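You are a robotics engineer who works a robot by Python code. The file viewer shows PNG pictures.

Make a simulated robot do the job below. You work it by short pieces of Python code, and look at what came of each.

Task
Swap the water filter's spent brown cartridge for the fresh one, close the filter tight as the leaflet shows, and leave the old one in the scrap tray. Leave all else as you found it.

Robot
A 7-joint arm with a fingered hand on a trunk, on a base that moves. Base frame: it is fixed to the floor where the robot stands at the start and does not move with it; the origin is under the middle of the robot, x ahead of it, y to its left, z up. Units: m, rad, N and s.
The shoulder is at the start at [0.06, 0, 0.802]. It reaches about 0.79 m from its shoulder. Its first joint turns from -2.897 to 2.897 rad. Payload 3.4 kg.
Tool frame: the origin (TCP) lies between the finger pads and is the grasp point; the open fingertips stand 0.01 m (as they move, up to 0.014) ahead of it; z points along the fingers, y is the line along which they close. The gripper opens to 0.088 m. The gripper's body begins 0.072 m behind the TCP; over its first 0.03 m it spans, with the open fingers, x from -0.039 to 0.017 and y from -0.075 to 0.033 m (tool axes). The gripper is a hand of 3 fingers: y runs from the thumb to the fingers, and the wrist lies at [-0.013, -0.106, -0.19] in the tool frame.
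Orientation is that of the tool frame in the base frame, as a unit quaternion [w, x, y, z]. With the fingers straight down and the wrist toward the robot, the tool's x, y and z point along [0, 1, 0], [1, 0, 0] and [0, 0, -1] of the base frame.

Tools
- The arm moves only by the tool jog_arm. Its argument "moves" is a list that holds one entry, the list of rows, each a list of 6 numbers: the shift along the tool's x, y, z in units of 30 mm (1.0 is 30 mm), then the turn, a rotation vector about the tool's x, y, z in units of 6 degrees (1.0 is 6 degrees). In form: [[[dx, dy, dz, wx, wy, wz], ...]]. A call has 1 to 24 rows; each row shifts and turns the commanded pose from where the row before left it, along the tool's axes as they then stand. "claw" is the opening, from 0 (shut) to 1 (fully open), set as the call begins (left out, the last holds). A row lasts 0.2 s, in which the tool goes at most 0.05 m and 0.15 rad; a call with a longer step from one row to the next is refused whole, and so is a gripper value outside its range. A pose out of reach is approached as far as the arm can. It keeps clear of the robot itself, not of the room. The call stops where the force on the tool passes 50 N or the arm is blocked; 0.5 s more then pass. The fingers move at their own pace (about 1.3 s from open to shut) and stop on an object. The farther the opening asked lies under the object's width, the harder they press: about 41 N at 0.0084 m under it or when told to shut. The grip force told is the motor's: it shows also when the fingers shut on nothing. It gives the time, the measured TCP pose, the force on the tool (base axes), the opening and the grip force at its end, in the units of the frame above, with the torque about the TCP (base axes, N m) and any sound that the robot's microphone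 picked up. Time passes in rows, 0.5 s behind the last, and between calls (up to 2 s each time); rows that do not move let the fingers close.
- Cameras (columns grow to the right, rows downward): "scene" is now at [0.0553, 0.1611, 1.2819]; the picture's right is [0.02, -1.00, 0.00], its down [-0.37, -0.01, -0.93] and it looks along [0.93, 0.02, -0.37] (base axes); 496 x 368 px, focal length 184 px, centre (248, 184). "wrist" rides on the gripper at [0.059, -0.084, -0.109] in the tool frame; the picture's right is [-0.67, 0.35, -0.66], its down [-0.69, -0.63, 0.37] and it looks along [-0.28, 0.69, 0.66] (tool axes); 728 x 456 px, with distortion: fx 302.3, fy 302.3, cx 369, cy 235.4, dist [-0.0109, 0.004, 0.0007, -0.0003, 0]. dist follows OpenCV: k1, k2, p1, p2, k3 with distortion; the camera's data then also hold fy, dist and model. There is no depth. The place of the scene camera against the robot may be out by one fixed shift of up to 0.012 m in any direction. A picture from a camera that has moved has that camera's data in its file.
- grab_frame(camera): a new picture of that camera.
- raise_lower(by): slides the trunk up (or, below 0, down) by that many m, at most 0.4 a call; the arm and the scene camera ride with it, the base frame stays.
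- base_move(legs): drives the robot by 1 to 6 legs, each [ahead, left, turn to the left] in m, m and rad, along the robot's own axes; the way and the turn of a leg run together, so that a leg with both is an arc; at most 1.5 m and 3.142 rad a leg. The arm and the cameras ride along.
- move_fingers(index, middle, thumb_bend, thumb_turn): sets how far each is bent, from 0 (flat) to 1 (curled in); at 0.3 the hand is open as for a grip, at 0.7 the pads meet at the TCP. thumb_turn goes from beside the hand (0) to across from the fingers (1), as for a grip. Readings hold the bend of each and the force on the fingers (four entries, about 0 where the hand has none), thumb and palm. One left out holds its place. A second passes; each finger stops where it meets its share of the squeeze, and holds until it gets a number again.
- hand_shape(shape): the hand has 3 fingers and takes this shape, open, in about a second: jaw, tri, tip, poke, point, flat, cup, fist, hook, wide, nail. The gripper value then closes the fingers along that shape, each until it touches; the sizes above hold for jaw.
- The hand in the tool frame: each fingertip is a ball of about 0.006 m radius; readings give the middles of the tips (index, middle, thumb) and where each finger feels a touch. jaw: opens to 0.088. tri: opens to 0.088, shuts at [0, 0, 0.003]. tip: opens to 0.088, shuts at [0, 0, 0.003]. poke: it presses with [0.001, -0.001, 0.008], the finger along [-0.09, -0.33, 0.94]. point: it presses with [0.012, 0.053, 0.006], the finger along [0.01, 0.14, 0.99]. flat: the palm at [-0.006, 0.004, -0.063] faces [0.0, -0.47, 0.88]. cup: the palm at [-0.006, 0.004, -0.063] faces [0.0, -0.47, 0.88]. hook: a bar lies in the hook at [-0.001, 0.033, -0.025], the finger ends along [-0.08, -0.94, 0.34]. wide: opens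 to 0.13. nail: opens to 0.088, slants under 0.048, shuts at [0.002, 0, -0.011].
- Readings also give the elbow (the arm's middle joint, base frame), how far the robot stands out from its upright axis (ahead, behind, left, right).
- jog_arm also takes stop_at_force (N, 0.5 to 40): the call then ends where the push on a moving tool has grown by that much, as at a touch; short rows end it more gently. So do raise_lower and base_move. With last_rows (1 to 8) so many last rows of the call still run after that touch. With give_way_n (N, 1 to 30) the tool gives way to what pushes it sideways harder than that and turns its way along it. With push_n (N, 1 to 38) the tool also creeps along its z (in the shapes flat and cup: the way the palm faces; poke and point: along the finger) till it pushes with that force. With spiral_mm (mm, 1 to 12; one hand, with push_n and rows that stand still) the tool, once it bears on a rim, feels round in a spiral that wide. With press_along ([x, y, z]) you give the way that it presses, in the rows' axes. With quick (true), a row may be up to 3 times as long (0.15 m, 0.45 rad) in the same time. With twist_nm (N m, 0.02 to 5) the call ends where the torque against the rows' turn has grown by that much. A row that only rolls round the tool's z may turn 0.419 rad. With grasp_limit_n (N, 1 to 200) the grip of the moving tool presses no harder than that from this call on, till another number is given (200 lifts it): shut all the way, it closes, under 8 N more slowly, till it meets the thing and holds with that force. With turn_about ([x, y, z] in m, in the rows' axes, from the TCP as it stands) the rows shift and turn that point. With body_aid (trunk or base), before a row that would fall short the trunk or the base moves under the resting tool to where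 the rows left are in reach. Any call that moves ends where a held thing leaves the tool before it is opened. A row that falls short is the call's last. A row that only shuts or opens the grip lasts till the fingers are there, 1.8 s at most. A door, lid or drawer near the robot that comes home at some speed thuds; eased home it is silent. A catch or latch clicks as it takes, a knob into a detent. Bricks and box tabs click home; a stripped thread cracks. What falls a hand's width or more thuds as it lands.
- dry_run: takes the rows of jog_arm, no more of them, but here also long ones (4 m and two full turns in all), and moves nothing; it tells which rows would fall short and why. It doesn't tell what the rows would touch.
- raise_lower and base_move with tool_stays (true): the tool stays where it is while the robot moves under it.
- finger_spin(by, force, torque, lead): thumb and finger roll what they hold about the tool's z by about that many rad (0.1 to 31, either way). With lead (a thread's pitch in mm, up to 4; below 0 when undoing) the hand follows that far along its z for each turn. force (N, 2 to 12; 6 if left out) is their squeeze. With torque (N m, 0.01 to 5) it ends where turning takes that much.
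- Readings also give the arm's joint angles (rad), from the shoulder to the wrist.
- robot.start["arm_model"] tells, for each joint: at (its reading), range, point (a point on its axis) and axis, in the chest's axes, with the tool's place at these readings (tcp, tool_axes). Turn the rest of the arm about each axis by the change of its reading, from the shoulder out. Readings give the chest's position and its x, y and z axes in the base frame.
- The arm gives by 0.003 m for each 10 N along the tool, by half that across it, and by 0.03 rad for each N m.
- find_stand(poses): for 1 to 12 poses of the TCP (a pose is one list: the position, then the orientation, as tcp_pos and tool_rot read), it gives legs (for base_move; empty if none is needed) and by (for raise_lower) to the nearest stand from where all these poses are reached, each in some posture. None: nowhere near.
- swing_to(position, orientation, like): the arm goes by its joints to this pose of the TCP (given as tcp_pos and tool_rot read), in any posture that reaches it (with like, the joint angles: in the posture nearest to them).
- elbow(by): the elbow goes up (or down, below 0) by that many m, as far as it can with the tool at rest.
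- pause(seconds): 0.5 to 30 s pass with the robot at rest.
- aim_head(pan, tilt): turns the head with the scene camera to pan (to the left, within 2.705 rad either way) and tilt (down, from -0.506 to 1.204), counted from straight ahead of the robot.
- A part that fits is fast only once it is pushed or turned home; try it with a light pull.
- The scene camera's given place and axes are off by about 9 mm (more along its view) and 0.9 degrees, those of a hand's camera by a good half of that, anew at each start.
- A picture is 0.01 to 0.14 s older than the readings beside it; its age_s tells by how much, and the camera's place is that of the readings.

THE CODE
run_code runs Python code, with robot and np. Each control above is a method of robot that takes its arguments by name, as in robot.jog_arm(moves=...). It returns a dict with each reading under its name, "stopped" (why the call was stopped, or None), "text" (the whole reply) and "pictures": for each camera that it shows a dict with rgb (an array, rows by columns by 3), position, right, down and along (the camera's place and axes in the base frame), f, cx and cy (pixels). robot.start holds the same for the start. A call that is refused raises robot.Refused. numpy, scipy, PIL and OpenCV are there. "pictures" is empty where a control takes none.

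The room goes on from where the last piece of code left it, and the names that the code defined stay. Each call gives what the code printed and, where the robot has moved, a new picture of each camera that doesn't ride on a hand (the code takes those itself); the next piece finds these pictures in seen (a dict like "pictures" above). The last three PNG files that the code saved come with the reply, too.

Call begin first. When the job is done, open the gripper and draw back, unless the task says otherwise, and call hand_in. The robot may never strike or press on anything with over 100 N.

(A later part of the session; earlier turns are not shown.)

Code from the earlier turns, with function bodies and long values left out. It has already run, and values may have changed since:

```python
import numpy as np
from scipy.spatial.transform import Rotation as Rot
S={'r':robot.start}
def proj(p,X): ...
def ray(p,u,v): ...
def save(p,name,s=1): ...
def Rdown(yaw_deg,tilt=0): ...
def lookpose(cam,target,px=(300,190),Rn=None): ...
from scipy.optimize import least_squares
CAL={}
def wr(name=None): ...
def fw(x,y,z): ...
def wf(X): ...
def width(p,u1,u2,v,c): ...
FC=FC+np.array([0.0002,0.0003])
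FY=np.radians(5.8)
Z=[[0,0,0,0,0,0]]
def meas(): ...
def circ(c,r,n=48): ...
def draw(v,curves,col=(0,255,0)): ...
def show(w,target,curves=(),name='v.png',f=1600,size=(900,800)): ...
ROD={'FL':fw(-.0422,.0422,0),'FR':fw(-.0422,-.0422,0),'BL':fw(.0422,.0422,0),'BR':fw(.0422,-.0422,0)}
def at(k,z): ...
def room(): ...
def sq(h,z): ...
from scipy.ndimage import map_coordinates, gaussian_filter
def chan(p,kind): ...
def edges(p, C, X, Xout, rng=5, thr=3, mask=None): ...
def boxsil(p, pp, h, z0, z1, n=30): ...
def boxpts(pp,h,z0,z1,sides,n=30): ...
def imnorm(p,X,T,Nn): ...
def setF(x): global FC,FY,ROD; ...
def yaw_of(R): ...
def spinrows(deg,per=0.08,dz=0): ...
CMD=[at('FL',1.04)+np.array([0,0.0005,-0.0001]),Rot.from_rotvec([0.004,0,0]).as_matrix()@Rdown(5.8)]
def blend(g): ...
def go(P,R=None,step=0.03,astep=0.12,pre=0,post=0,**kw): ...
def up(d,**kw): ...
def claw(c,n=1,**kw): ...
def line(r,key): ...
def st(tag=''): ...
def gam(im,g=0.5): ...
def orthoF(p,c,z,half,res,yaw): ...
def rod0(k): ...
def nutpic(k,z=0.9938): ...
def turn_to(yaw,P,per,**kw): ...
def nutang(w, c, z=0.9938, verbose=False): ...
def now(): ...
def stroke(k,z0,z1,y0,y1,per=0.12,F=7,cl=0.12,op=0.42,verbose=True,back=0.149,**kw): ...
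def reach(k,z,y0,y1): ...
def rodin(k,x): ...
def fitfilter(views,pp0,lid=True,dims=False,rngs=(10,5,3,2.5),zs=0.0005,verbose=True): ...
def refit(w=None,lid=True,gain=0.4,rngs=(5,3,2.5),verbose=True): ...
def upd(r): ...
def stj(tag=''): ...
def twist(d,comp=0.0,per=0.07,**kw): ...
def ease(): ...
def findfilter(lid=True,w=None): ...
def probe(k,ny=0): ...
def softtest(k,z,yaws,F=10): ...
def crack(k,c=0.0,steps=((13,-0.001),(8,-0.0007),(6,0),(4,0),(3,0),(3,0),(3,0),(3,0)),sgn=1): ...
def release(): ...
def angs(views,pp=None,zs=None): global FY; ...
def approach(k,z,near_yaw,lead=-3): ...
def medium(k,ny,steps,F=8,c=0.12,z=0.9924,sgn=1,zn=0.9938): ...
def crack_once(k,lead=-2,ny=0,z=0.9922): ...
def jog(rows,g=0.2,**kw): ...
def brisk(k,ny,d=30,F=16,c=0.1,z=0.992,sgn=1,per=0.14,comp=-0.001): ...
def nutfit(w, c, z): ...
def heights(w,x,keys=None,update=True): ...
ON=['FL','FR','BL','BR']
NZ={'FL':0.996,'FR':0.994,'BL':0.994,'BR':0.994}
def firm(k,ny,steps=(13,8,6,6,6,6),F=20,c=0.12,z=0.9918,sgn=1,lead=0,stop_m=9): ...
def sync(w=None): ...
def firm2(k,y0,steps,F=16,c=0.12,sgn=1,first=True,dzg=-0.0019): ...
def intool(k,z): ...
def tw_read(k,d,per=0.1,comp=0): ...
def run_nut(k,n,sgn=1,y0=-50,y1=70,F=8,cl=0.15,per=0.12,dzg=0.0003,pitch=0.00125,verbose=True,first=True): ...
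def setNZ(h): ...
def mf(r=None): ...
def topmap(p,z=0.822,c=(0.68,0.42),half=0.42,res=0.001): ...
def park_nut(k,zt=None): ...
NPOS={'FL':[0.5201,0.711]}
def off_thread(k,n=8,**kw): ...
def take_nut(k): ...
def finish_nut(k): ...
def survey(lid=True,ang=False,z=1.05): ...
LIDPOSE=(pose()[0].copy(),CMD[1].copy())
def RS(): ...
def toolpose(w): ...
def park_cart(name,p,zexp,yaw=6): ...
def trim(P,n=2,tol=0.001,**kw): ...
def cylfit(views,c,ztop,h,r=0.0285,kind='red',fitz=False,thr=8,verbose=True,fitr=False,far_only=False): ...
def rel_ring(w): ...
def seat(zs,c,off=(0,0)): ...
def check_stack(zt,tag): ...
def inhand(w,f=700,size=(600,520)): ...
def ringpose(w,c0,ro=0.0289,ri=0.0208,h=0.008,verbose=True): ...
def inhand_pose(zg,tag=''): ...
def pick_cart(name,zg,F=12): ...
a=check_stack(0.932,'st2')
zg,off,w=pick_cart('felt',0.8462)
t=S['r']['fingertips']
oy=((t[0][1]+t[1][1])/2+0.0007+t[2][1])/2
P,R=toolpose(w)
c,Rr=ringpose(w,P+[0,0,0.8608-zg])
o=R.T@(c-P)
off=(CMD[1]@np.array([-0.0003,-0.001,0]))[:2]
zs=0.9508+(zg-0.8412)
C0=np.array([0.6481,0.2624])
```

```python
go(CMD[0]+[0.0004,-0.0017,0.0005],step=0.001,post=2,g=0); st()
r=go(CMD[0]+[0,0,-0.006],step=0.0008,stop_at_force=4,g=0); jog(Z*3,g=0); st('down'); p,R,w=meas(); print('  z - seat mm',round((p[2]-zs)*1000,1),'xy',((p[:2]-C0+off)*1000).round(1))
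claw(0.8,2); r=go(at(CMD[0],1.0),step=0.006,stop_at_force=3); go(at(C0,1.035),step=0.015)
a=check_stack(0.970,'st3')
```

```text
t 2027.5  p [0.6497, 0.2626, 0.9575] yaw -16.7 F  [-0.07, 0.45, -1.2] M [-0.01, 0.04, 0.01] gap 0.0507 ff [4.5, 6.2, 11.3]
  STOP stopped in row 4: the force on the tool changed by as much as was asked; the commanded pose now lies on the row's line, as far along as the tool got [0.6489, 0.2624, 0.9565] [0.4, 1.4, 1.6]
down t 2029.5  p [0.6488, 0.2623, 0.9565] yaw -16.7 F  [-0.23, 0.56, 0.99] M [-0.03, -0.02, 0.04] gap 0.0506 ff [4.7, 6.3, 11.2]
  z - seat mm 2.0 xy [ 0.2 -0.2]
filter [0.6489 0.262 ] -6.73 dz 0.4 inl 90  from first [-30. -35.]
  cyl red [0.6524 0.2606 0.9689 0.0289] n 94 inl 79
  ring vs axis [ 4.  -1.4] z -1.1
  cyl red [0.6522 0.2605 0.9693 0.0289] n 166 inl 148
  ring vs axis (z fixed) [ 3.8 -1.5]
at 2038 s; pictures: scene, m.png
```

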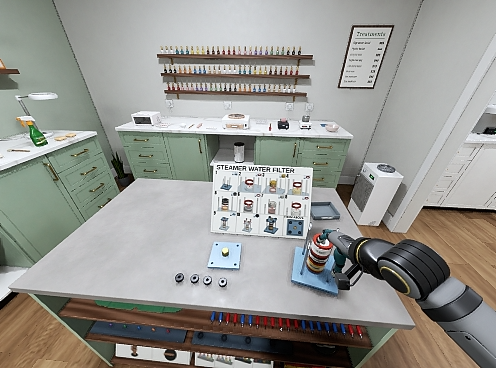

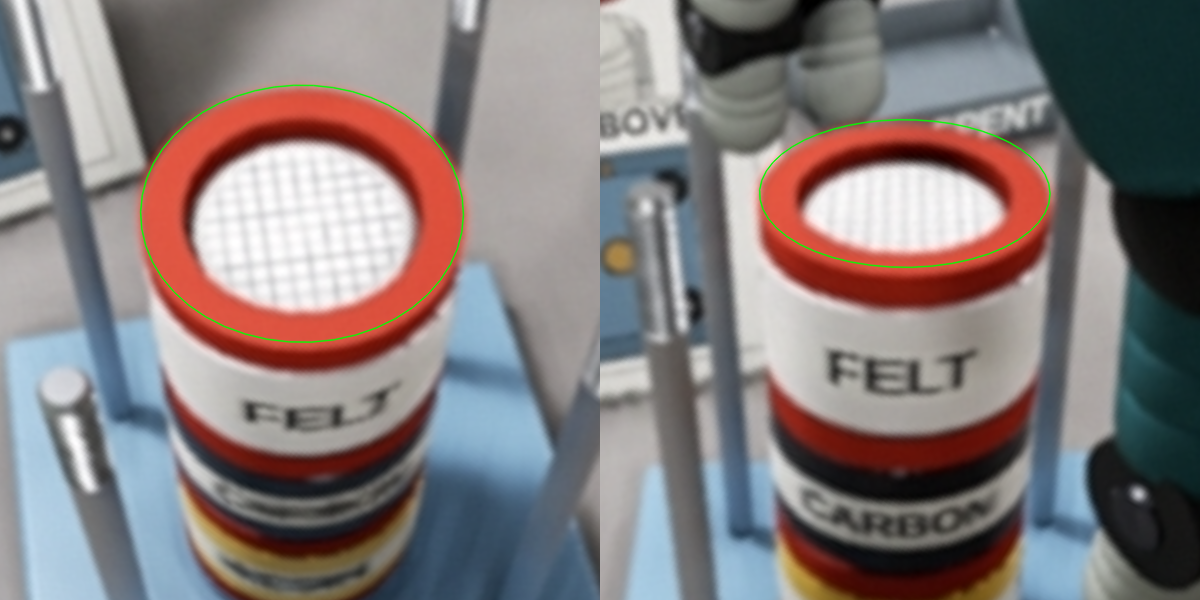

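```python
def side(cam,tgt,Rn,px=(270,150),f=1500,size=(620,800)):
    P,R=lookpose(cam,tgt,px,Rn); print(P.round(3),R[:,2].round(2))
    go(at(CMD[0],max(CMD[0][2],1.05)),step=0.03); go(at(P,max(P[2],1.05)),R,step=0.03); go(P,R,step=0.02,post=4,stop_at_force=4)
    w=wr(); x=fitfilter([w],[*FC,FY],lid=False,rngs=(5,3,2.5))
    cs=[circ(at(x,zz+x[3]),0.0289) for zz in (0.970,)]+[np.array([at(x,0.838),at(x,0.99)])]
    return w,show(w,tgt,cs,name=None,f=f,size=size)['ov']
claw(0.3,1)
T=fw(0,0,0.915)
wl,i1=side([0.62,0.50,1.0],T,Rdown(-60))
wf_,i2=side([0.45,0.36,1.02],T,Rdown(0))
save(np.hstack([i1,i2]),'m.png')
```

```text
[0.555 0.372 0.962] [-0.17 -0.46 -0.87]
filter [0.6477 0.2633] yaw -6.74 dz 1.8 n 82 inl 73
[0.52  0.237 0.974] [ 0.2  -0.39 -0.9 ]
  (off cmd by [3.6 1.9 0.8] )
filter [0.6485 0.2615] yaw -6.74 dz -0.1 n 88 inl 80
at 2057 s; pictures: scene, m.png
```

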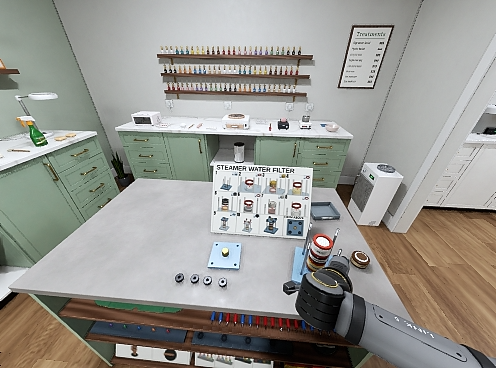

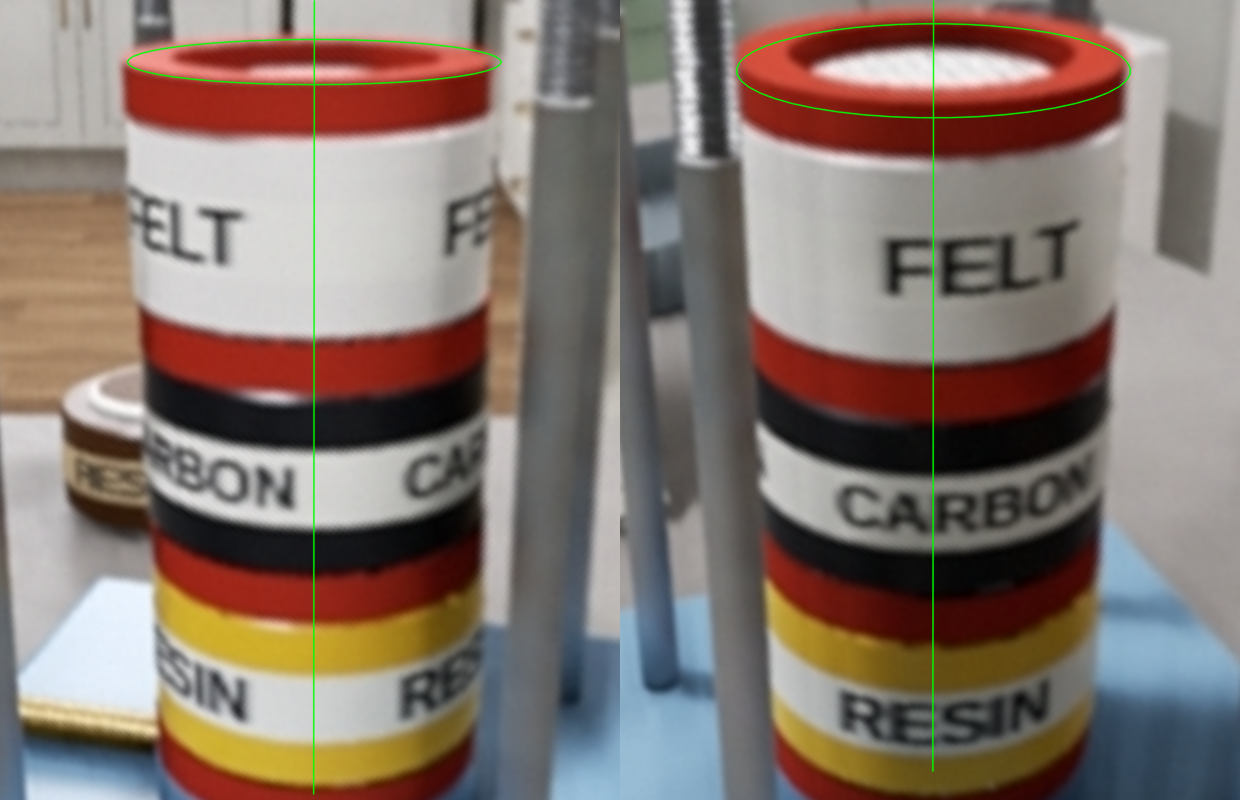

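```python
go(at(CMD[0],1.05),step=0.02)
w,x=survey(lid=False)
ims=[]
for q in (CAL['o1'],w):
    xx=fitfilter([q],[*FC,FY],lid=False,rngs=(5,3,2.5)); a=cylfit([q],FC,0.970+xx[3],0.008,0.0289); print('  vs axis',((a[:2]-xx[:2])*1000).round(1))
    ims.append(show(q,at(xx,0.95),[circ(at(xx,0.970+xx[3]),0.0289),circ(at(xx,0.932+xx[3]),0.0289)]+[circ(at(rodin(k,xx),0.998+xx[3]),0.003) for k in ROD],name=None,f=1100,size=(700,650))['ov'])
save(np.hstack(ims),'m.png')
```

```text
filter [0.6476 0.2622] -6.75 dz 0.9 inl 91  from first [-31. -34.]
filter [0.6485 0.2625] yaw -6.81 dz -0.0 n 93 inl 93
  cyl red [0.6495 0.2615 0.97   0.0289] n 84 inl 72
  vs axis [ 1. -1.]
filter [0.6476 0.2622] yaw -6.75 dz 0.9 n 92 inl 91
  cyl red [0.6502 0.2609 0.9709 0.0289] n 84 inl 73
  vs axis [ 2.6 -1.3]
at 2061 s; pictures: scene, m.png
```

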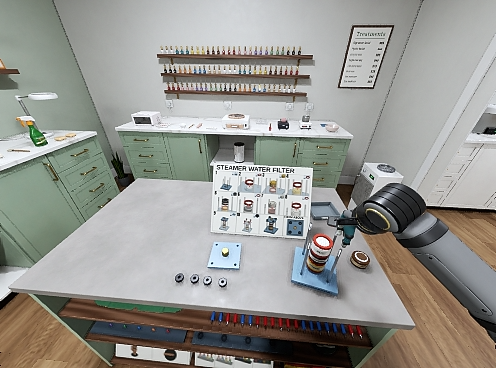

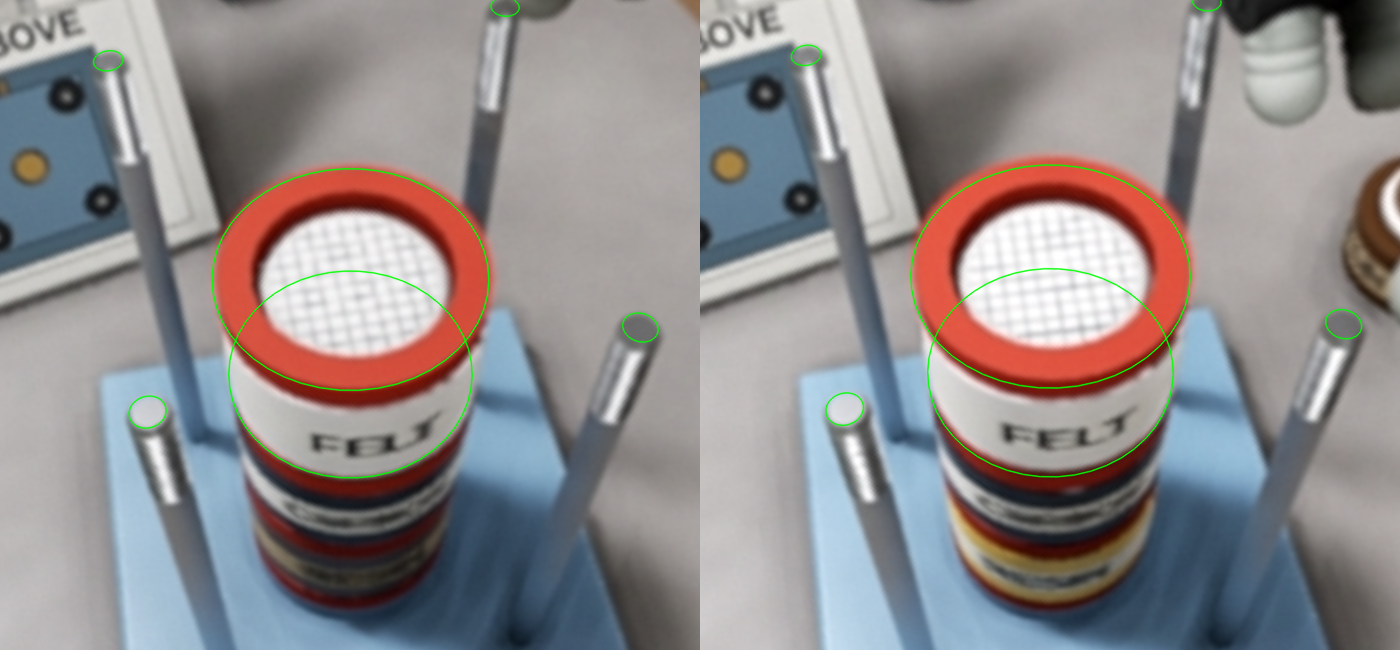

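```python
upd(robot.hand_shape(shape='poke')); jog(Z*2); print(S['r']['fingertips'])
R1=Rdown(np.degrees(FY)-5)
def touchz(X,zexp,R=None,F=2.0):
    R=R1 if R is None else R; tip=np.array(S['r']['fingertips'][0]); o=R@tip
    P=np.array([X[0],X[1],zexp+0.006])-o
    go(at(P,max(CMD[0][2],P[2]+0.012)),R,step=0.02); go(P+[0,0,0.005],R,step=0.006,post=2); trim(P+[0,0,0.005],n=1)
    r=go(CMD[0]+[0,0,-0.010],step=0.001,stop_at_force=F,g=0); r2=jog(Z*3,g=0); p,Rm,w=meas(); t=p+Rm@np.array(r2['fingertips'][0]); x=fitfilter([w],[*FC,FY],lid=False,rngs=(5,3,2.5),verbose=False)
    print('  touch',(wf(t)[:2]*1000).round(1),'z',round((t[2]-0.006)*1000,1),'F',mf(),'stopped' if r['stopped'] else 'NO TOUCH'); up(0.012,step=0.006); return t[2]-0.006
go(fw(-0.042,0.042,1.03),R1)
touchz(ROD['FL'],0.998); up(0.01)
for a,b in [(-0.025,0),(0,0.025),(0.025,0),(0,-0.025)]:
    if (a,b)==(-0.025,0): go(fw(a,b,CMD[0][2]))
    touchz(fw(a+0.001,b,0),0.970)
up(0.04,step=0.015)
```

```text
[[0.0024, 0.0012, 0.003], [-0.0078, -0.0031, -0.039], [0.0054, -0.002, -0.0337]]
  trim 1 [ 0.3  0.8 -0.6]
  STOP stopped in row 7: the force on the tool changed by as much as was asked; the commanded pose now lies on the row's line, as far along as the tool got [0.6082, 0.3064, 1.0086] [-0.5, -1.7, 1.0]
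  touch [-44.   41.8] z 999.7 F [ 0.   -0.21  0.18] stopped
  trim 1 [-0.2 -0.5 -0.5]
  STOP stopped in row 9: the force on the tool changed by as much as was asked; the commanded pose now lies on the row's line, as far along as the tool got [0.624, 0.2622, 0.9802] [0.8, -0.1, -0.2]
  touch [-24.1  -0.3] z 972.7 F [-0.1  -0.09  0.58] stopped
  trim 0 [ 0.4 -0.3 -0.4]
  STOP stopped in row 7: the force on the tool changed by as much as was asked; the commanded pose now lies on the row's line, as far along as the tool got [0.6512, 0.2841, 0.9816] [0.3, 0.2, -0.6]
  touch [-1.  24.2] z 974.5 F [ 0.01 -0.03  0.2 ] stopped
  trim 0 [-0.4 -0.2  0.6]
  STOP stopped in row 7: the force on the tool changed by as much as was asked; the commanded pose now lies on the row's line, as far along as the tool got [0.6771, 0.2565, 0.9795] [0.7, 0.2, 2.2]
  touch [30.2 -0.4] z 970.4 F [-0.48 -0.01  2.92] stopped
  trim 0 [-0.3 -0.1 -0.2]
  STOP stopped in row 5: the force on the tool changed by as much as was asked; the commanded pose now lies on the row's line, as far along as the tool got [0.6451, 0.2359, 0.9811] [1.1, -0.3, 0.5]
  touch [  0.9 -24.5] z 971.9 F [0.06 0.34 0.14] stopped
at 2098 s; pictures: scene
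```

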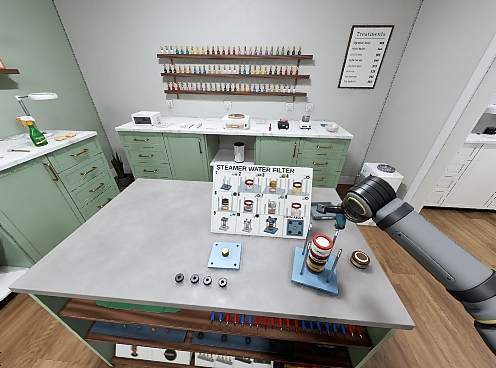

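```python
upd(robot.hand_shape(shape='tri')); claw(0.3,1)
wl,i1=side([0.63,0.49,0.99],T,Rdown(-60),size=(620,850))
wr_,i2=side([0.56,0.05,1.0],T,Rdown(85),size=(620,850))
save(np.hstack([i1,i2]),'m.png'); go(at(CMD[0],1.05),step=0.02)
```

```text
[0.561 0.363 0.956] [-0.2  -0.48 -0.86]
filter [0.6478 0.2632] yaw -6.57 dz 0.0 n 86 inl 80
[0.679 0.128 0.956] [ 0.34  0.32 -0.89]
filter [0.6484 0.2613] yaw -6.99 dz -0.8 n 88 inl 85
at 2124 s; pictures: scene, m.png
```

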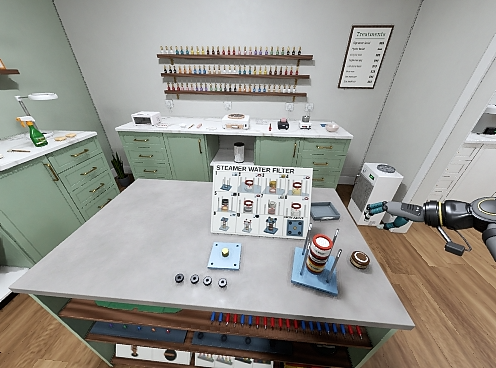

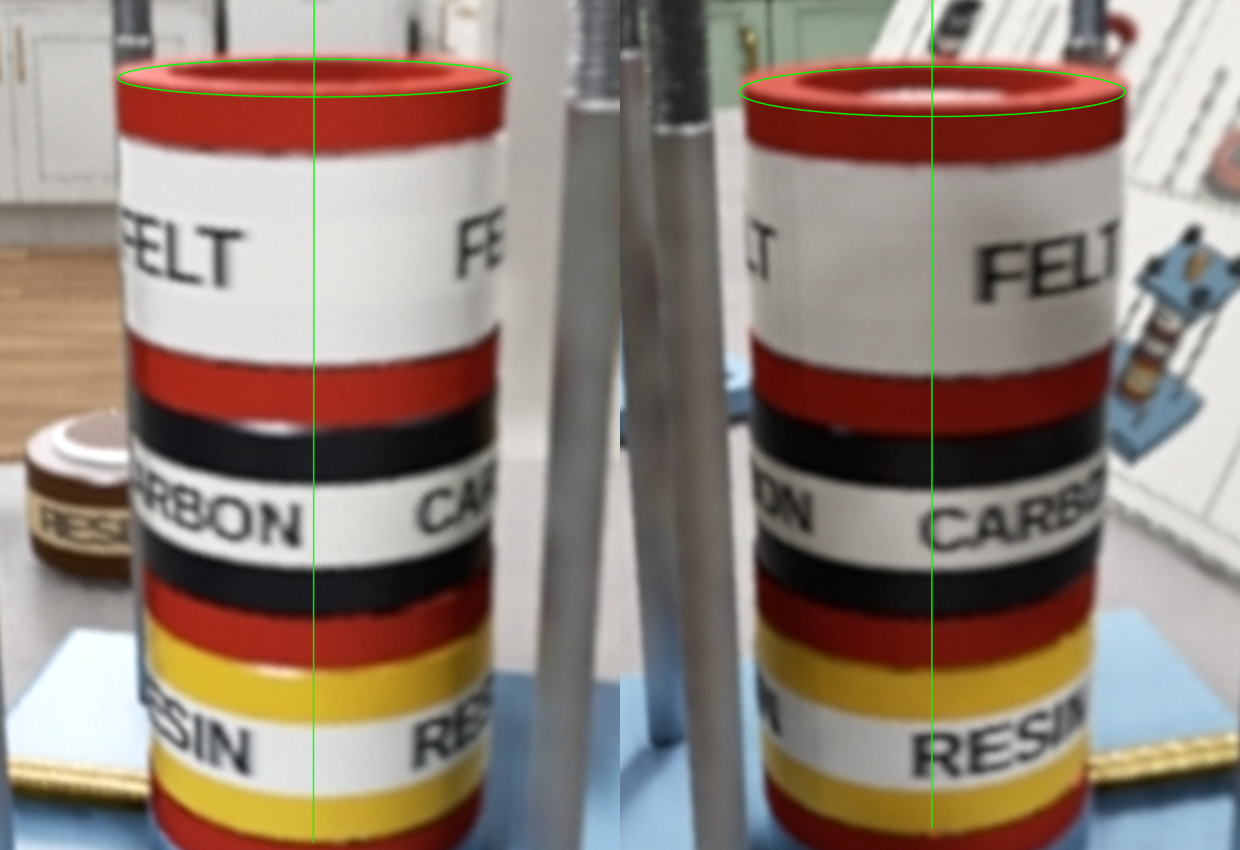

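```python
def holefit(w,pp,z,r=0.0048,tilt=False,verbose=True):
    C=chan(w,'dark'); y=np.r_[pp[:3],z,0,0]; th=np.radians(np.arange(0,360,12.))
    def model(y):
        Rr=Rot.from_rotvec([y[4],y[5],0]).as_matrix()@Rot.from_euler('z',y[2]).as_matrix()
        L=np.vstack([np.c_[a*0.042+r*np.cos(th),b*0.042+r*np.sin(th),0*th] for a,b in [(-1,1),(-1,-1),(1,1),(1,-1)]]); d=np.tile(np.c_[np.cos(th),np.sin(th),0*th],(4,1))
        return np.r_[y[:2],y[3]]+L@Rr.T,d@Rr.T
    for rng in (7,4,2.5):
        X,d=model(y); n=imnorm(w,X,np.c_[-d[:,1],d[:,0],d[:,2]],d); ok,u=edges(w,C,X,n,rng,thr=10)
        o=u+2.5*n; ok&=map_coordinates(chan(w,'blue'),[o[:,1],o[:,0]],order=1)>15
        s=least_squares(lambda y: np.r_[((proj(w,model(y)[0])-u)*n).sum(1)[ok],(y[3]-z)/0.001,y[4:]/(0.03 if tilt else 1e-4)],y,loss='cauchy',f_scale=max(0.4,rng/6),x_scale=[.001,.001,.02,.001,.02,.02]); y=s.x
    if verbose: print('  holes',y[:2].round(4),'yaw',np.degrees(y[2]).round(2),'z',y[3].round(4),'tilt',np.degrees(y[4:]).round(1),'inl',(np.abs(s.fun)<0.7).sum(),'of',len(s.fun))
    return y,model(y)[0]
P0,R1=LIDPOSE
go(at(P0,1.04),R1,step=0.03,claw=0.5); go(at(P0,0.885),step=0.03,post=4); w=wr(); sync(w)
y,X=holefit(w,[P0[0],P0[1],np.radians(6)],0.833); y2,_=holefit(CAL['lid2'],[P0[0],P0[1],np.radians(6)],0.833)
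im1=show(w,at(P0,0.835),[X[i*30:(i+1)*30] for i in range(4)],name=None,f=600,size=(600,500))['ov']
c=(y[:2]+y2[:2])/2; ly=np.degrees((y[2]+y2[2])/2)
go(at(c,0.851),Rdown(ly),step=0.008,post=2); trim(at(c,0.8478),n=3,tol=0.0008)
r=claw(0.1,4,grasp_limit_n=16); st('grip'); print(r['fingertips'])
w=wr(); P,R=toolpose(w); y,X=holefit(w,[c[0],c[1],np.radians(ly)],0.833); DZL=y[3]-P[2]; print('lid in tool',(R.T@(np.r_[y[:2],y[3]]-P)*1000).round(1),'dyaw',round(np.degrees(y[2])-yaw_of(R),2))
up(0.01,step=0.002,post=3); st(); go(at(c,1.05),step=0.015)
go(fw(0,0,1.05),Rdown(np.degrees(FY)),step=0.012,astep=0.04); go(fw(0,0,1.04),step=0.005,post=4); sync(); st()
w=wr(); P,R=toolpose(w); y,X=holefit(w,[P[0],P[1],FY],P[2]+DZL,tilt=True); print('lid in tool',(R.T@(np.r_[y[:2],y[3]]-P)*1000).round(1),'dyaw',round(np.degrees(y[2])-yaw_of(R),2))
im2=show(w,at(P,1.01),[X[i*30:(i+1)*30] for i in range(4)],name=None,f=500,size=(600,500))['ov']; save(np.hstack([im1,im2]),'m.png')
```

```text
holes [0.6401 0.5863] yaw 8.4 z 0.8328 tilt [ 0. -0.] inl 123 of 123
  holes [0.639  0.5862] yaw 8.46 z 0.8329 tilt [ 0. -0.] inl 123 of 123
  trim 2 [0.2 0.1 0.7]
grip t 2135.9  p [0.6395, 0.5853, 0.8473] yaw 8.4 F  [0.46, 0.14, -0.07] M [0.03, 0.01, -0.02] gap 0.0203 ff [6.3, 7.1, 13.0]
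[[0.0084, 0.015, 0.0037], [-0.0068, 0.0153, 0.0032], [-0.0001, -0.0161, 0.0018]]
  holes [0.6391 0.5858] yaw 9.38 z 0.8329 tilt [ 0. -0.] inl 109 of 110
lid in tool [-0.3 -0.5 13.8] dyaw 0.95
 t 2137.6  p [0.6398, 0.5869, 0.8562] yaw 8.5 F  [0.03, -0.24, -3.68] M [0.0, -0.02, 0.03] gap 0.0204 ff [6.1, 7.0, 12.7]
 t 2148.8  p [0.6467, 0.2615, 1.0387] yaw -6.6 F  [-0.21, -0.17, -3.71] M [0.01, 0.0, 0.02] gap 0.0195 ff [7.7, 8.7, 13.4]
  holes [0.6458 0.2603] yaw -5.23 z 1.0244 tilt [0.4 1.2] inl 108 of 112
lid in tool [-1.5 -1.  14.5] dyaw 1.48
at 2149 s; pictures: scene, m.png
```

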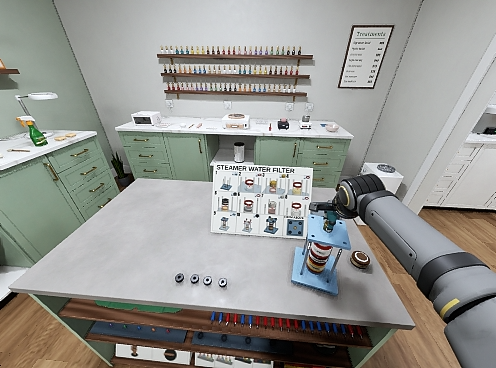

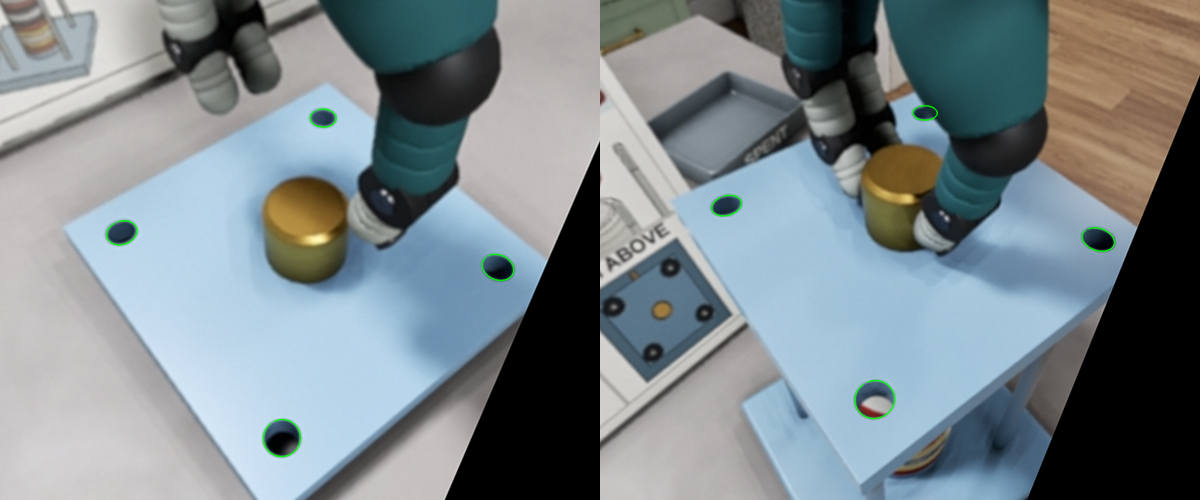

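```python
setF([0.6481,0.2622,np.radians(-6.78)])
def lid_err(zt=None):
    w=wr(); P,R=toolpose(w); y,X=holefit(w,[P[0],P[1],FY],P[2]-0.0145,tilt=True,verbose=False)
    x=fitfilter([w],[*FC,FY],lid=False,rngs=(4,3,2.5),verbose=False); use=S['inl']>=35 and np.linalg.norm(x[:2]-FC)<0.003
    t=0.5*(x[:3]+np.r_[FC,FY]) if use else np.r_[FC,FY]
    e=t-y[:3]; print('  lid z',y[3].round(4),'tilt',np.degrees(y[4:]).round(1),'err',(e[:2]*1000).round(1),np.degrees(e[2]).round(2),'base fit',((x[:2]-FC)*1000).round(1),S['inl']); return e,y,w
go(CMD[0]+[0,0,-0.012],step=0.004,post=2,g=0)
for i in range(4):
    e,y,w=lid_err()
    if np.linalg.norm(e[:2])<0.0006 and abs(e[2])<0.005 and abs(y[3]-1.0115)<0.0015: break
    go(CMD[0]+np.r_[e[:2]*0.85,(1.0115-y[3])*0.8],Rot.from_euler('z',e[2]*0.9).as_matrix()@CMD[1],step=0.002,astep=0.02,post=3,g=0)
st()
```

```text
lid z 1.0129 tilt [0.3 1.3] err [1.3 0.7] -1.48 base fit [-0.5 -0.4] 62
  lid z 1.0115 tilt [0.4 1.3] err [1.4 0.5] -0.06 base fit [-0.6 -1. ] 61
  lid z 1.0123 tilt [0.4 1.3] err [0.4 0.5] -0.14 base fit [-1.1 -0.1] 61
  lid z 1.0105 tilt [0.3 0.5] err [-0.5  0.4] -1.57 base fit [-0.6 -1.1] 59
 t 2153.9  p [0.6476, 0.2629, 1.0246] yaw -9.4 F  [-0.28, 0.15, -3.76] M [-0.02, -0.03, -0.01] gap 0.0195 ff [6.6, 9.0, 12.9]
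at 2154 s; pictures: scene
```

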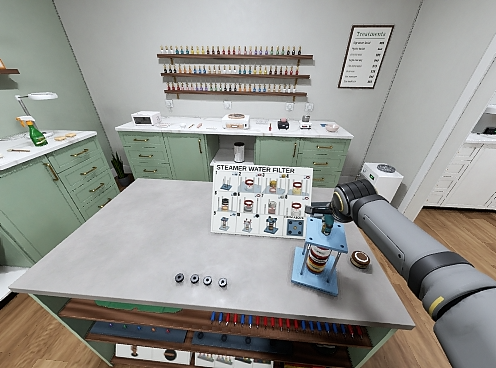

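```python
e,y,w=lid_err()
if abs(e[2])>0.007 or np.linalg.norm(e[:2])>0.001:
    go(CMD[0]+np.r_[e[:2]*0.8,0],Rot.from_euler('z',e[2]*0.9).as_matrix()@CMD[1],step=0.002,astep=0.02,post=3,g=0); e,y,w=lid_err()
if abs(e[2])<0.012 and np.linalg.norm(e[:2])<0.0015:
    r=go(CMD[0]+[0,0,-0.012],step=0.001,stop_at_force=3.5,g=0); jog(Z*3,g=0); st('down'); e,y,w=lid_err()
v=show(w,fw(0,0,1.0),[],f=600,size=(700,550))
```

```text
lid z 1.0103 tilt [0.2 0.5] err [ 0.5 -0.6] -0.25 base fit [-1.7 -0.6] 61
down t 2157.8  p [0.6488, 0.2635, 1.0156] yaw -9.4 F  [0.0, -0.94, -3.33] M [0.0, 0.0, 0.01] gap 0.0198 ff [7.1, 9.7, 13.5]
  lid z 1.0008 tilt [-0.4  0.8] err [ 0.1 -0.9] 0.12 base fit [ 0.1 -1.1] 57
at 2158 s; pictures: scene, v.png
```

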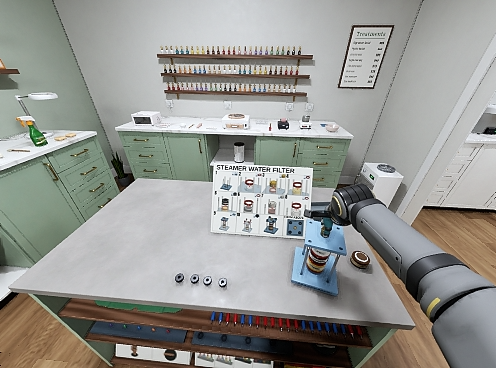

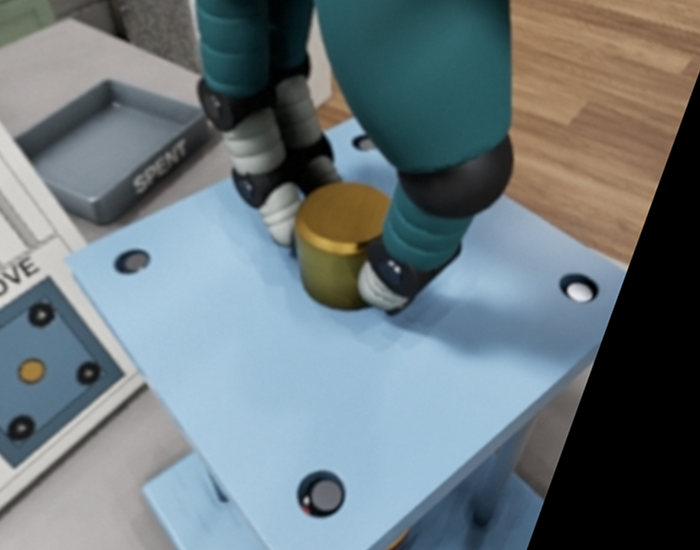

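```python
r=go(CMD[0]+[0,-0.0005,-0.014],step=0.002,stop_at_force=4,g=0); st(); e,y,w=lid_err()
if not r['stopped']:
    r=go(CMD[0]+[e[0]*0.7,e[1]*0.7,-0.012],step=0.001,stop_at_force=6,g=0); jog(Z*3,g=0); st('down'); e,y,w=lid_err()
v=show(w,fw(0,0,0.98),[circ(at(k,0.998),0.003) for k in ROD],f=600,size=(700,550))
```

```text
t 2160.0  p [0.6496, 0.2639, 1.0009] yaw -9.4 F [0.2, -0.8, -3.6] M [0.0, 0.0, 0.03] gap 0.0198 ff [7.0, 9.4, 13.5]
  lid z 0.986 tilt [-0.6  1. ] err [-0.2 -1.1] 0.18 base fit [-0.4 -0.8] 57
  STOP stopped in row 10: the force on the tool changed by as much as was asked; the commanded pose now lies on the row's line, as far along as the tool got [0.6478, 0.2641, 0.9966] [0.8, -1.1, -1.1]
down t 2163.2  p [0.6476, 0.2637, 0.9967] yaw -9.4 F  [0.58, -0.19, -1.32] M [-0.01, 0.04, 0.0] gap 0.0198 ff [7.4, 9.3, 14.1]
  lid z 0.9821 tilt [0.1 1.1] err [ 1.1 -1. ] 0.54 base fit [-1.1 -0.4] 58
at 2163 s; pictures: scene, v.png
```

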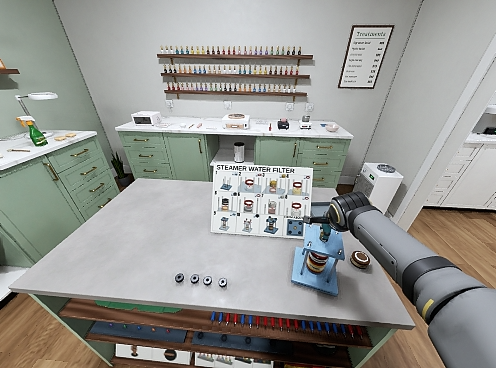

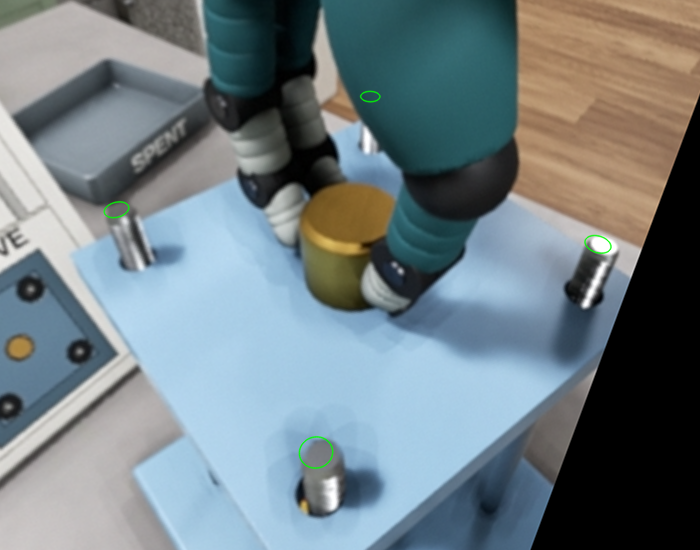

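```python
print('before removal:'); y0,_=holefit(CAL['lid0'],[FC[0],FC[1],FY],0.981,tilt=True); print(toolpose(CAL['lid0'])[0].round(4))
go(CMD[0]+[0.001,-0.0011,0.0005],step=0.001,post=2,g=0)
r=go(CMD[0]+[0,0,-0.007],step=0.0008,stop_at_force=7,g=0); jog(Z*3,g=0); st('down'); e,y,w=lid_err()
claw(0.1,1,grasp_limit_n=5); claw(0.5,2); up(0.03,step=0.008)
w,x=survey(); holefit(w,[FC[0],FC[1],FY],0.981,tilt=True)
claw(0.3,1)
wl,i1=side([0.63,0.49,0.975],fw(0,0,0.96),Rdown(-60),size=(900,600))
save(i1,'m.png'); go(at(CMD[0],1.05),step=0.02)
```

```text
before removal:
  holes [0.6476 0.2611] yaw -6.68 z 0.9815 tilt [0.2 0.1] inl 52 of 61
[0.6484 0.262  0.996 ]
  STOP stopped in row 7: the force on the tool changed by as much as was asked; the commanded pose now lies on the row's line, as far along as the tool got [0.65, 0.2618, 0.996] [-2.7, 0.3, -1.3]
down t 2166.8  p [0.65, 0.2618, 0.996] yaw -9.4 F  [-2.99, 0.75, -1.3] M [0.03, 0.0, -0.02] gap 0.0195 ff [6.1, 8.4, 15.4]
  lid z 0.9821 tilt [0.3 0.3] err [0.  0.5] -0.06 base fit [-0.5 -0.6] 54
filter [0.6475 0.2615] -6.72 dz 2.2 inl 104  from first [-31. -35.]
  holes [0.6477 0.261 ] yaw -6.83 z 0.9811 tilt [0.  0.1] inl 55 of 72
[0.561 0.359 0.967] [-0.14 -0.67 -0.73]
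filter [0.6499 0.2664] yaw -6.51 dz 3.0 n 52 inl 49
at 2185 s; pictures: scene, m.png
```

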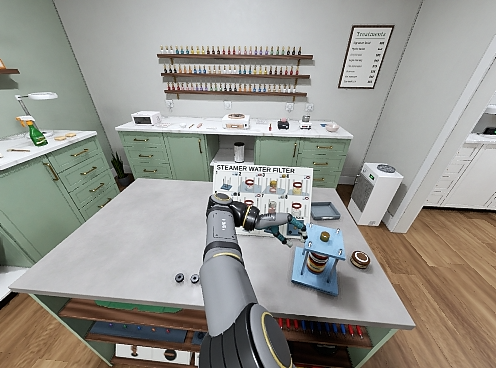

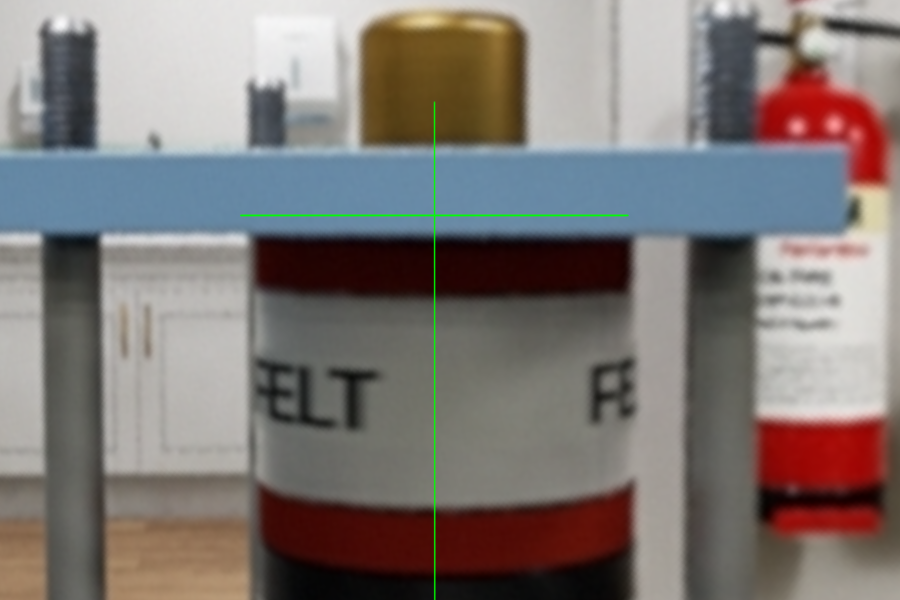

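```python
def nutxy(w,c,z,verbose=True):
    C=chan(w,'dark'); cam=w['position']; va=np.arctan2(c[1]-cam[1],c[0]-cam[0])
    th=va+np.radians(np.arange(-180,180,3.)); th=th[np.abs(np.cos(th-va))>0.2]; far=np.cos(th-va)>0
    d=np.c_[np.cos(th),np.sin(th),0*th]; y=np.array([c[0],c[1],0.1])
    for rng in (10,5,3):
        X=at(y,0)+0.0129*d+np.c_[0*th,0*th,np.where(far,z,z-0.008)]
        n=imnorm(w,X,np.c_[-np.sin(th),np.cos(th),0*th],d); ok,u=edges(w,C,X,n,rng,thr=14)
        ii=u-2.5*n; ok&=-map_coordinates(C,[ii[:,1],ii[:,0]],order=1)<130
        if ok.sum()<15: return None
        W=np.array([ray(w,*uv) for uv in u[ok]]); zz=np.where(far[ok],z,z-0.008); P=cam+W*((zz-cam[2])/W[:,2])[:,None]
        def f(y):
            q=P[:,:2]-y[:2]; r=np.hypot(*q.T); t=(np.arctan2(q[:,1],q[:,0])-y[2])%(np.pi/5)-np.pi/10
            return (r*np.cos(t)-0.0126)*1000
        s=min((least_squares(f,[y[0],y[1],a0],loss='cauchy',f_scale=0.2 if rng<9 else 0.6,x_scale=[.001,.001,.1]) for a0 in np.radians([0,12,24])),key=lambda s:s.cost); y=s.x
    S['inl']=int((np.abs(s.fun)<0.3).sum())
    if verbose: print('  nut',y[:2].round(4),'vertex',round(np.degrees(y[2])%36,1),'inl',S['inl'])
    return y
def fetch_nut(src):
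    p=NPOS[src]; R1=Rdown(15)
    go(at(CMD[0],max(CMD[0][2],1.045)),step=0.03,claw=0.45); go(at(p,1.04),R1,step=0.03); go(at(p,0.862),step=0.03,post=4); w=wr(); sync(w)
    y=nutxy(w,p,0.834); assert S['inl']>35 and np.linalg.norm(y[:2]-p)<0.006
    yaw=15+((np.degrees(y[2])-15+18)%36-18)   # thumb on a vertex line -> fingers on flats
    yaw=yaw+(18 if yaw<15 else -18)            # thumb on a flat
    go(at(y,0.837),Rdown(yaw),step=0.006,post=2); trim(at(y,0.8343),n=3,tol=0.0008)
    r=claw(0.15,4,grasp_limit_n=7); st('grip'); P,R,w=meas(); y=nutxy(w,P,0.834); dz=0.834-P[2]
    o=R.T@(at(y,0.834)-P); print('  in tool',(o*1000).round(1),r['fingertips'])
    up(0.008,step=0.003); go(at(CMD[0],1.045),step=0.02); return dz,o
def nut_err(k,dz):
    w=wr(); P,R=toolpose(w); y=nutxy(w,P,P[2]+dz,verbose=False); ni=S['inl']
    x=fitfilter([w],[*FC,FY],lid=False,rngs=(4,3,2.5),verbose=False); use=S['inl']>=35 and np.linalg.norm(x[:2]-FC)<0.003
    t=0.5*(rodin(k,x)+ROD[k]) if use else ROD[k]
    e=t[:2]-y[:2]; print('  z',round(P[2]+dz,4),'in tool',(R.T@(at(y,P[2]+dz)-P)*1000).round(1)[:2],ni,'err',(e*1000).round(1),'base',use and ((x[:2]-FC)*1000).round(1)); return e,P[2]+dz,w
def over_rod(k,dz,yaw=10):
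    go(at(k,1.045),Rdown(yaw),step=0.018,astep=0.06); go(at(k,1.018),step=0.006,post=4); sync()
    for i in range(4):
        e,z,w=nut_err(k,dz)
        if (np.linalg.norm(e)<0.0007 and abs(z-1.016)<0.002) or i==3: break
        go(CMD[0]+np.r_[e*0.8,(1.016-z)*0.8],step=0.002,post=3,g=0)
    return w
setF([0.6479,0.262,np.radians(-6.77)])
dz,o=fetch_nut('BR'); w=over_rod('FL',dz)
v=show(w,at('FL',1.003),[circ(at('FL',0.998),0.003)],f=1100,size=(600,550)); save(gam(v['ov'],0.7),'v.png')
```

```text
resync [2.5 0.1 2.4]
  nut [0.5322 0.5626] vertex 4.5 inl 54
  trim 2 [0.5 0.  0.4]
grip t 2197.0  p [0.5323, 0.562, 0.8332] yaw 22.4 F  [0.14, 0.04, 0.06] M [-0.02, 0.05, 0.0] gap 0.0204 ff [4.1, 3.6, 7.6]
  nut [0.5328 0.5613] vertex 6.1 inl 44
  in tool [-1.6  0.3 -0.8] [[0.0072, 0.0146, 0.004], [-0.0076, 0.016, 0.0029], [-0.0012, -0.0184, 0.0023]]
  (off cmd by [-1.2 -1.9 -4.5] )
  z 1.0187 in tool [-1.6  0.2] 40 err [0.6 1. ] base [-0.1 -0.3]
  z 1.0157 in tool [-1.6  0.2] 40 err [-0.1  0.4] base [-0.   0.1]
at 2207 s; pictures: scene, v.png
```

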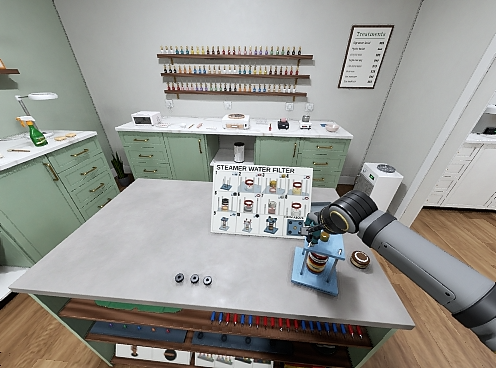

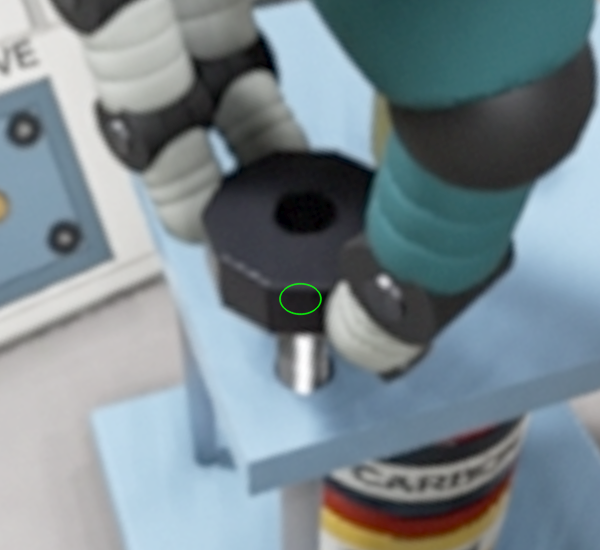

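```python
def lower_nut(k,dz):
    r=go(CMD[0]+[0,0,-0.022],step=0.0012,stop_at_force=2.5,g=0); jog(Z*3,g=0); st('down'); e,z,w=nut_err(k,dz); return z,w
z,w=lower_nut('FL',dz)
v=show(w,at('FL',0.995),[circ(at('FL',0.998),0.003)],f=1100,size=(600,550)); save(gam(v['ov'],0.7),'v.png')
```

```text
STOP stopped in row 17: the force on the tool changed by as much as was asked; the commanded pose now lies on the row's line, as far along as the tool got [0.6097, 0.3111, 0.9985] [-0.1, -2.2, 2.6]
down t 2211.9  p [0.6097, 0.3111, 0.9986] yaw 10.2 F  [1.19, -1.35, 1.6] M [0.03, 0.0, 0.02] gap 0.0179 ff [4.8, 4.3, 7.4]
  z 0.9995 in tool [-0.2  0.2] 22 err [ 0.2 -1.6] base [-0.6 -0.2]
at 2212 s; pictures: scene, v.png
```

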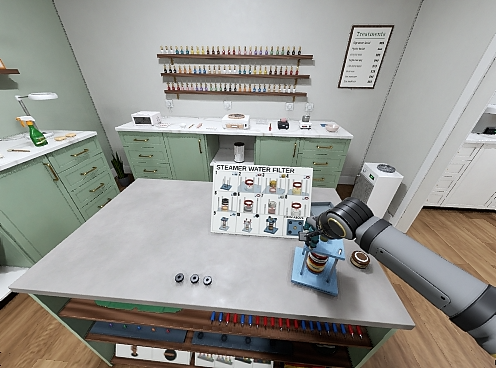

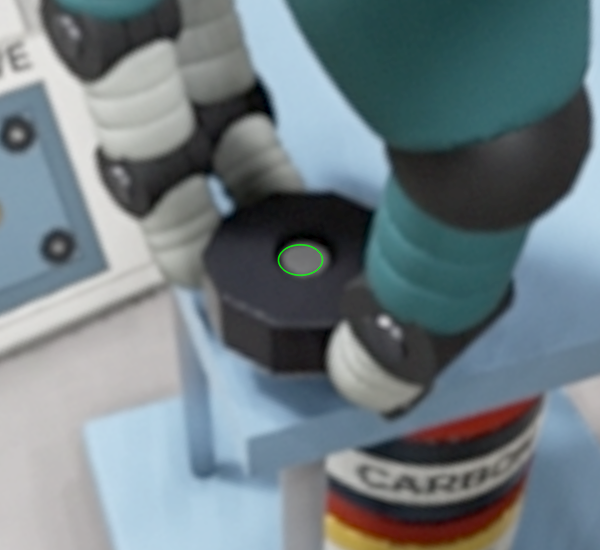

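```python
def let_go(k):
    claw(0.45,2); up(0.025,step=0.008); ON.append(k); NZ[k]=0.9992
def put_nut(src,k):
    dz,o=fetch_nut(src); w=over_rod(k,dz); z,w=lower_nut(k,dz)
    S['im']=gam(show(w,at(k,0.995),[circ(at(k,0.998),0.003)],name=None,f=1000,size=(500,450))['ov'],0.7)
    if z<1.0008: let_go(k); return True
    return False
let_go('FL')
ok=put_nut('BL','BR'); ims=[S['im']]
if ok: ok=put_nut('FR','FR'); ims.append(S['im'])
if ok: ok=put_nut('FL','BL'); ims.append(S['im'])
save(np.hstack(ims),'m.png'); print(ok,now())
```

```text
nut [0.5283 0.6154] vertex 19.0 inl 49
  trim 1 [ 0.4  0.1 -0.4]
grip t 2224.3  p [0.5276, 0.6151, 0.8341] yaw 0.8 F  [0.22, -0.22, -0.03] M [-0.01, 0.03, -0.01] gap 0.0227 ff [3.1, 2.7, 5.6]
  nut [0.5299 0.6138] vertex 20.1 inl 37
  in tool [-1.5  1.9  0.6] [[0.0078, 0.0169, 0.0036], [-0.008, 0.0181, 0.0022], [0.0004, -0.0168, 0.0019]]
  z 1.0183 in tool [-1.2  2.2] 40 err [-1.9  1.8] base False
  z 1.0163 in tool [-1.1  2.2] 38 err [-0.3 -0. ] base False
  STOP stopped in row 18: the force on the tool changed by as much as was asked; the commanded pose now lies on the row's line, as far along as the tool got [0.6841, 0.2161, 0.9987] [-1.0, -1.5, 1.3]
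down t 2241.4  p [0.6841, 0.2161, 0.9987] yaw 9.8 F  [-1.06, -0.73, 1.39] M [-0.02, 0.01, 0.0] gap 0.0232 ff [2.6, 2.8, 6.3]
  z 0.998 in tool [-2.   2.3] 34 err [-2.   0.9] base False
  (off cmd by [-2.3 -3.4 -4.2] )
  resync [-0.4 -0.4 -3.3]
  nut [0.5261 0.6595] vertex 10.1 inl 47
  trim 3 [-0.7 -0.8  0.7]
grip t 2256.3  p [0.5268, 0.66, 0.8337] yaw 28.0 F  [0.12, -0.08, 0.01] M [0.03, -0.01, 0.02] gap 0.0237 ff [2.2, 4.1, 5.7]
  nut [0.5293 0.6581] vertex 9.4 inl 37
  in tool [-3.1  1.1 -0.9] [[0.007, 0.0175, 0.0034], [-0.007, 0.0177, 0.0032], [-0.0005, -0.0174, 0.0027]]
  z 1.018 in tool [-2.4  0.9] 37 err [-1.9  1.6] base [0.  0.4]
  z 1.0181 in tool [-2.4  0.9] 36 err [-0.6  0.8] base [ 0.4 -0.2]
  z 1.0162 in tool [-2.6  0.8] 33 err [-0.2  0.7] base [-0.3 -0.2]
  z 1.0159 in tool [-2.5  0.8] 34 err [ 0.2 -0.1] base [ 0.2 -0.2]
  STOP stopped in row 15: the force on the tool changed by as much as was asked; the commanded pose now lies on the row's line, as far along as the tool got [0.6005, 0.2285, 0.9981] [1.8, -0.6, -0.5]
down t 2275.8  p [0.6004, 0.2288, 0.9983] yaw 10.2 F  [1.36, -0.44, -0.6] M [-0.05, -0.05, 0.06] gap 0.0215 ff [1.0, 3.4, 3.1]
  z 0.9995 in tool [-3.5  0.9] 33 err [-0.  -0.3] base [0.1 1. ]
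  nut [0.5191 0.711 ] vertex 16.8 inl 40
  trim 1 [ 0.5 -0.1  0. ]
grip t 2289.9  p [0.5185, 0.7104, 0.8341] yaw -1.1 F  [0.18, -0.1, 0.16] M [0.02, -0.01, -0.01] gap 0.0252 ff [2.4, 3.0, 5.2]
  nut [0.5198 0.7099] vertex 18.5 inl 33
  in tool [-1.2  1.3  0.3] [[0.008, 0.017, 0.0024], [-0.007, 0.0179, 0.0022], [-0.0003, -0.0169, 0.0019]]
  z 1.0158 in tool [-1.9  1.6] 39 err [-3.5  1.5] base [ 0.8 -0.2]
  z 1.0168 in tool [-1.9  1.7] 38 err [-0.2 -0.5] base [0.  0.2]
  STOP stopped in row 14: the force on the tool changed by as much as was asked; the commanded pose now lies on the row's line, as far along as the tool got [0.6923, 0.2998, 1.0042] [1.8, -0.9, -1.4]
down t 2307.4  p [0.6923, 0.2998, 1.0044] yaw 10.3 F  [2.03, -1.11, -0.89] M [-0.04, -0.01, 0.02] gap 0.0215 ff [3.3, 3.9, 5.3]
  z 1.0043 in tool [-1.8  1. ] 42 err [1.  0.6] base [-0.4 -0.5]
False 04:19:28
at 2307 s; pictures: scene, m.png
```

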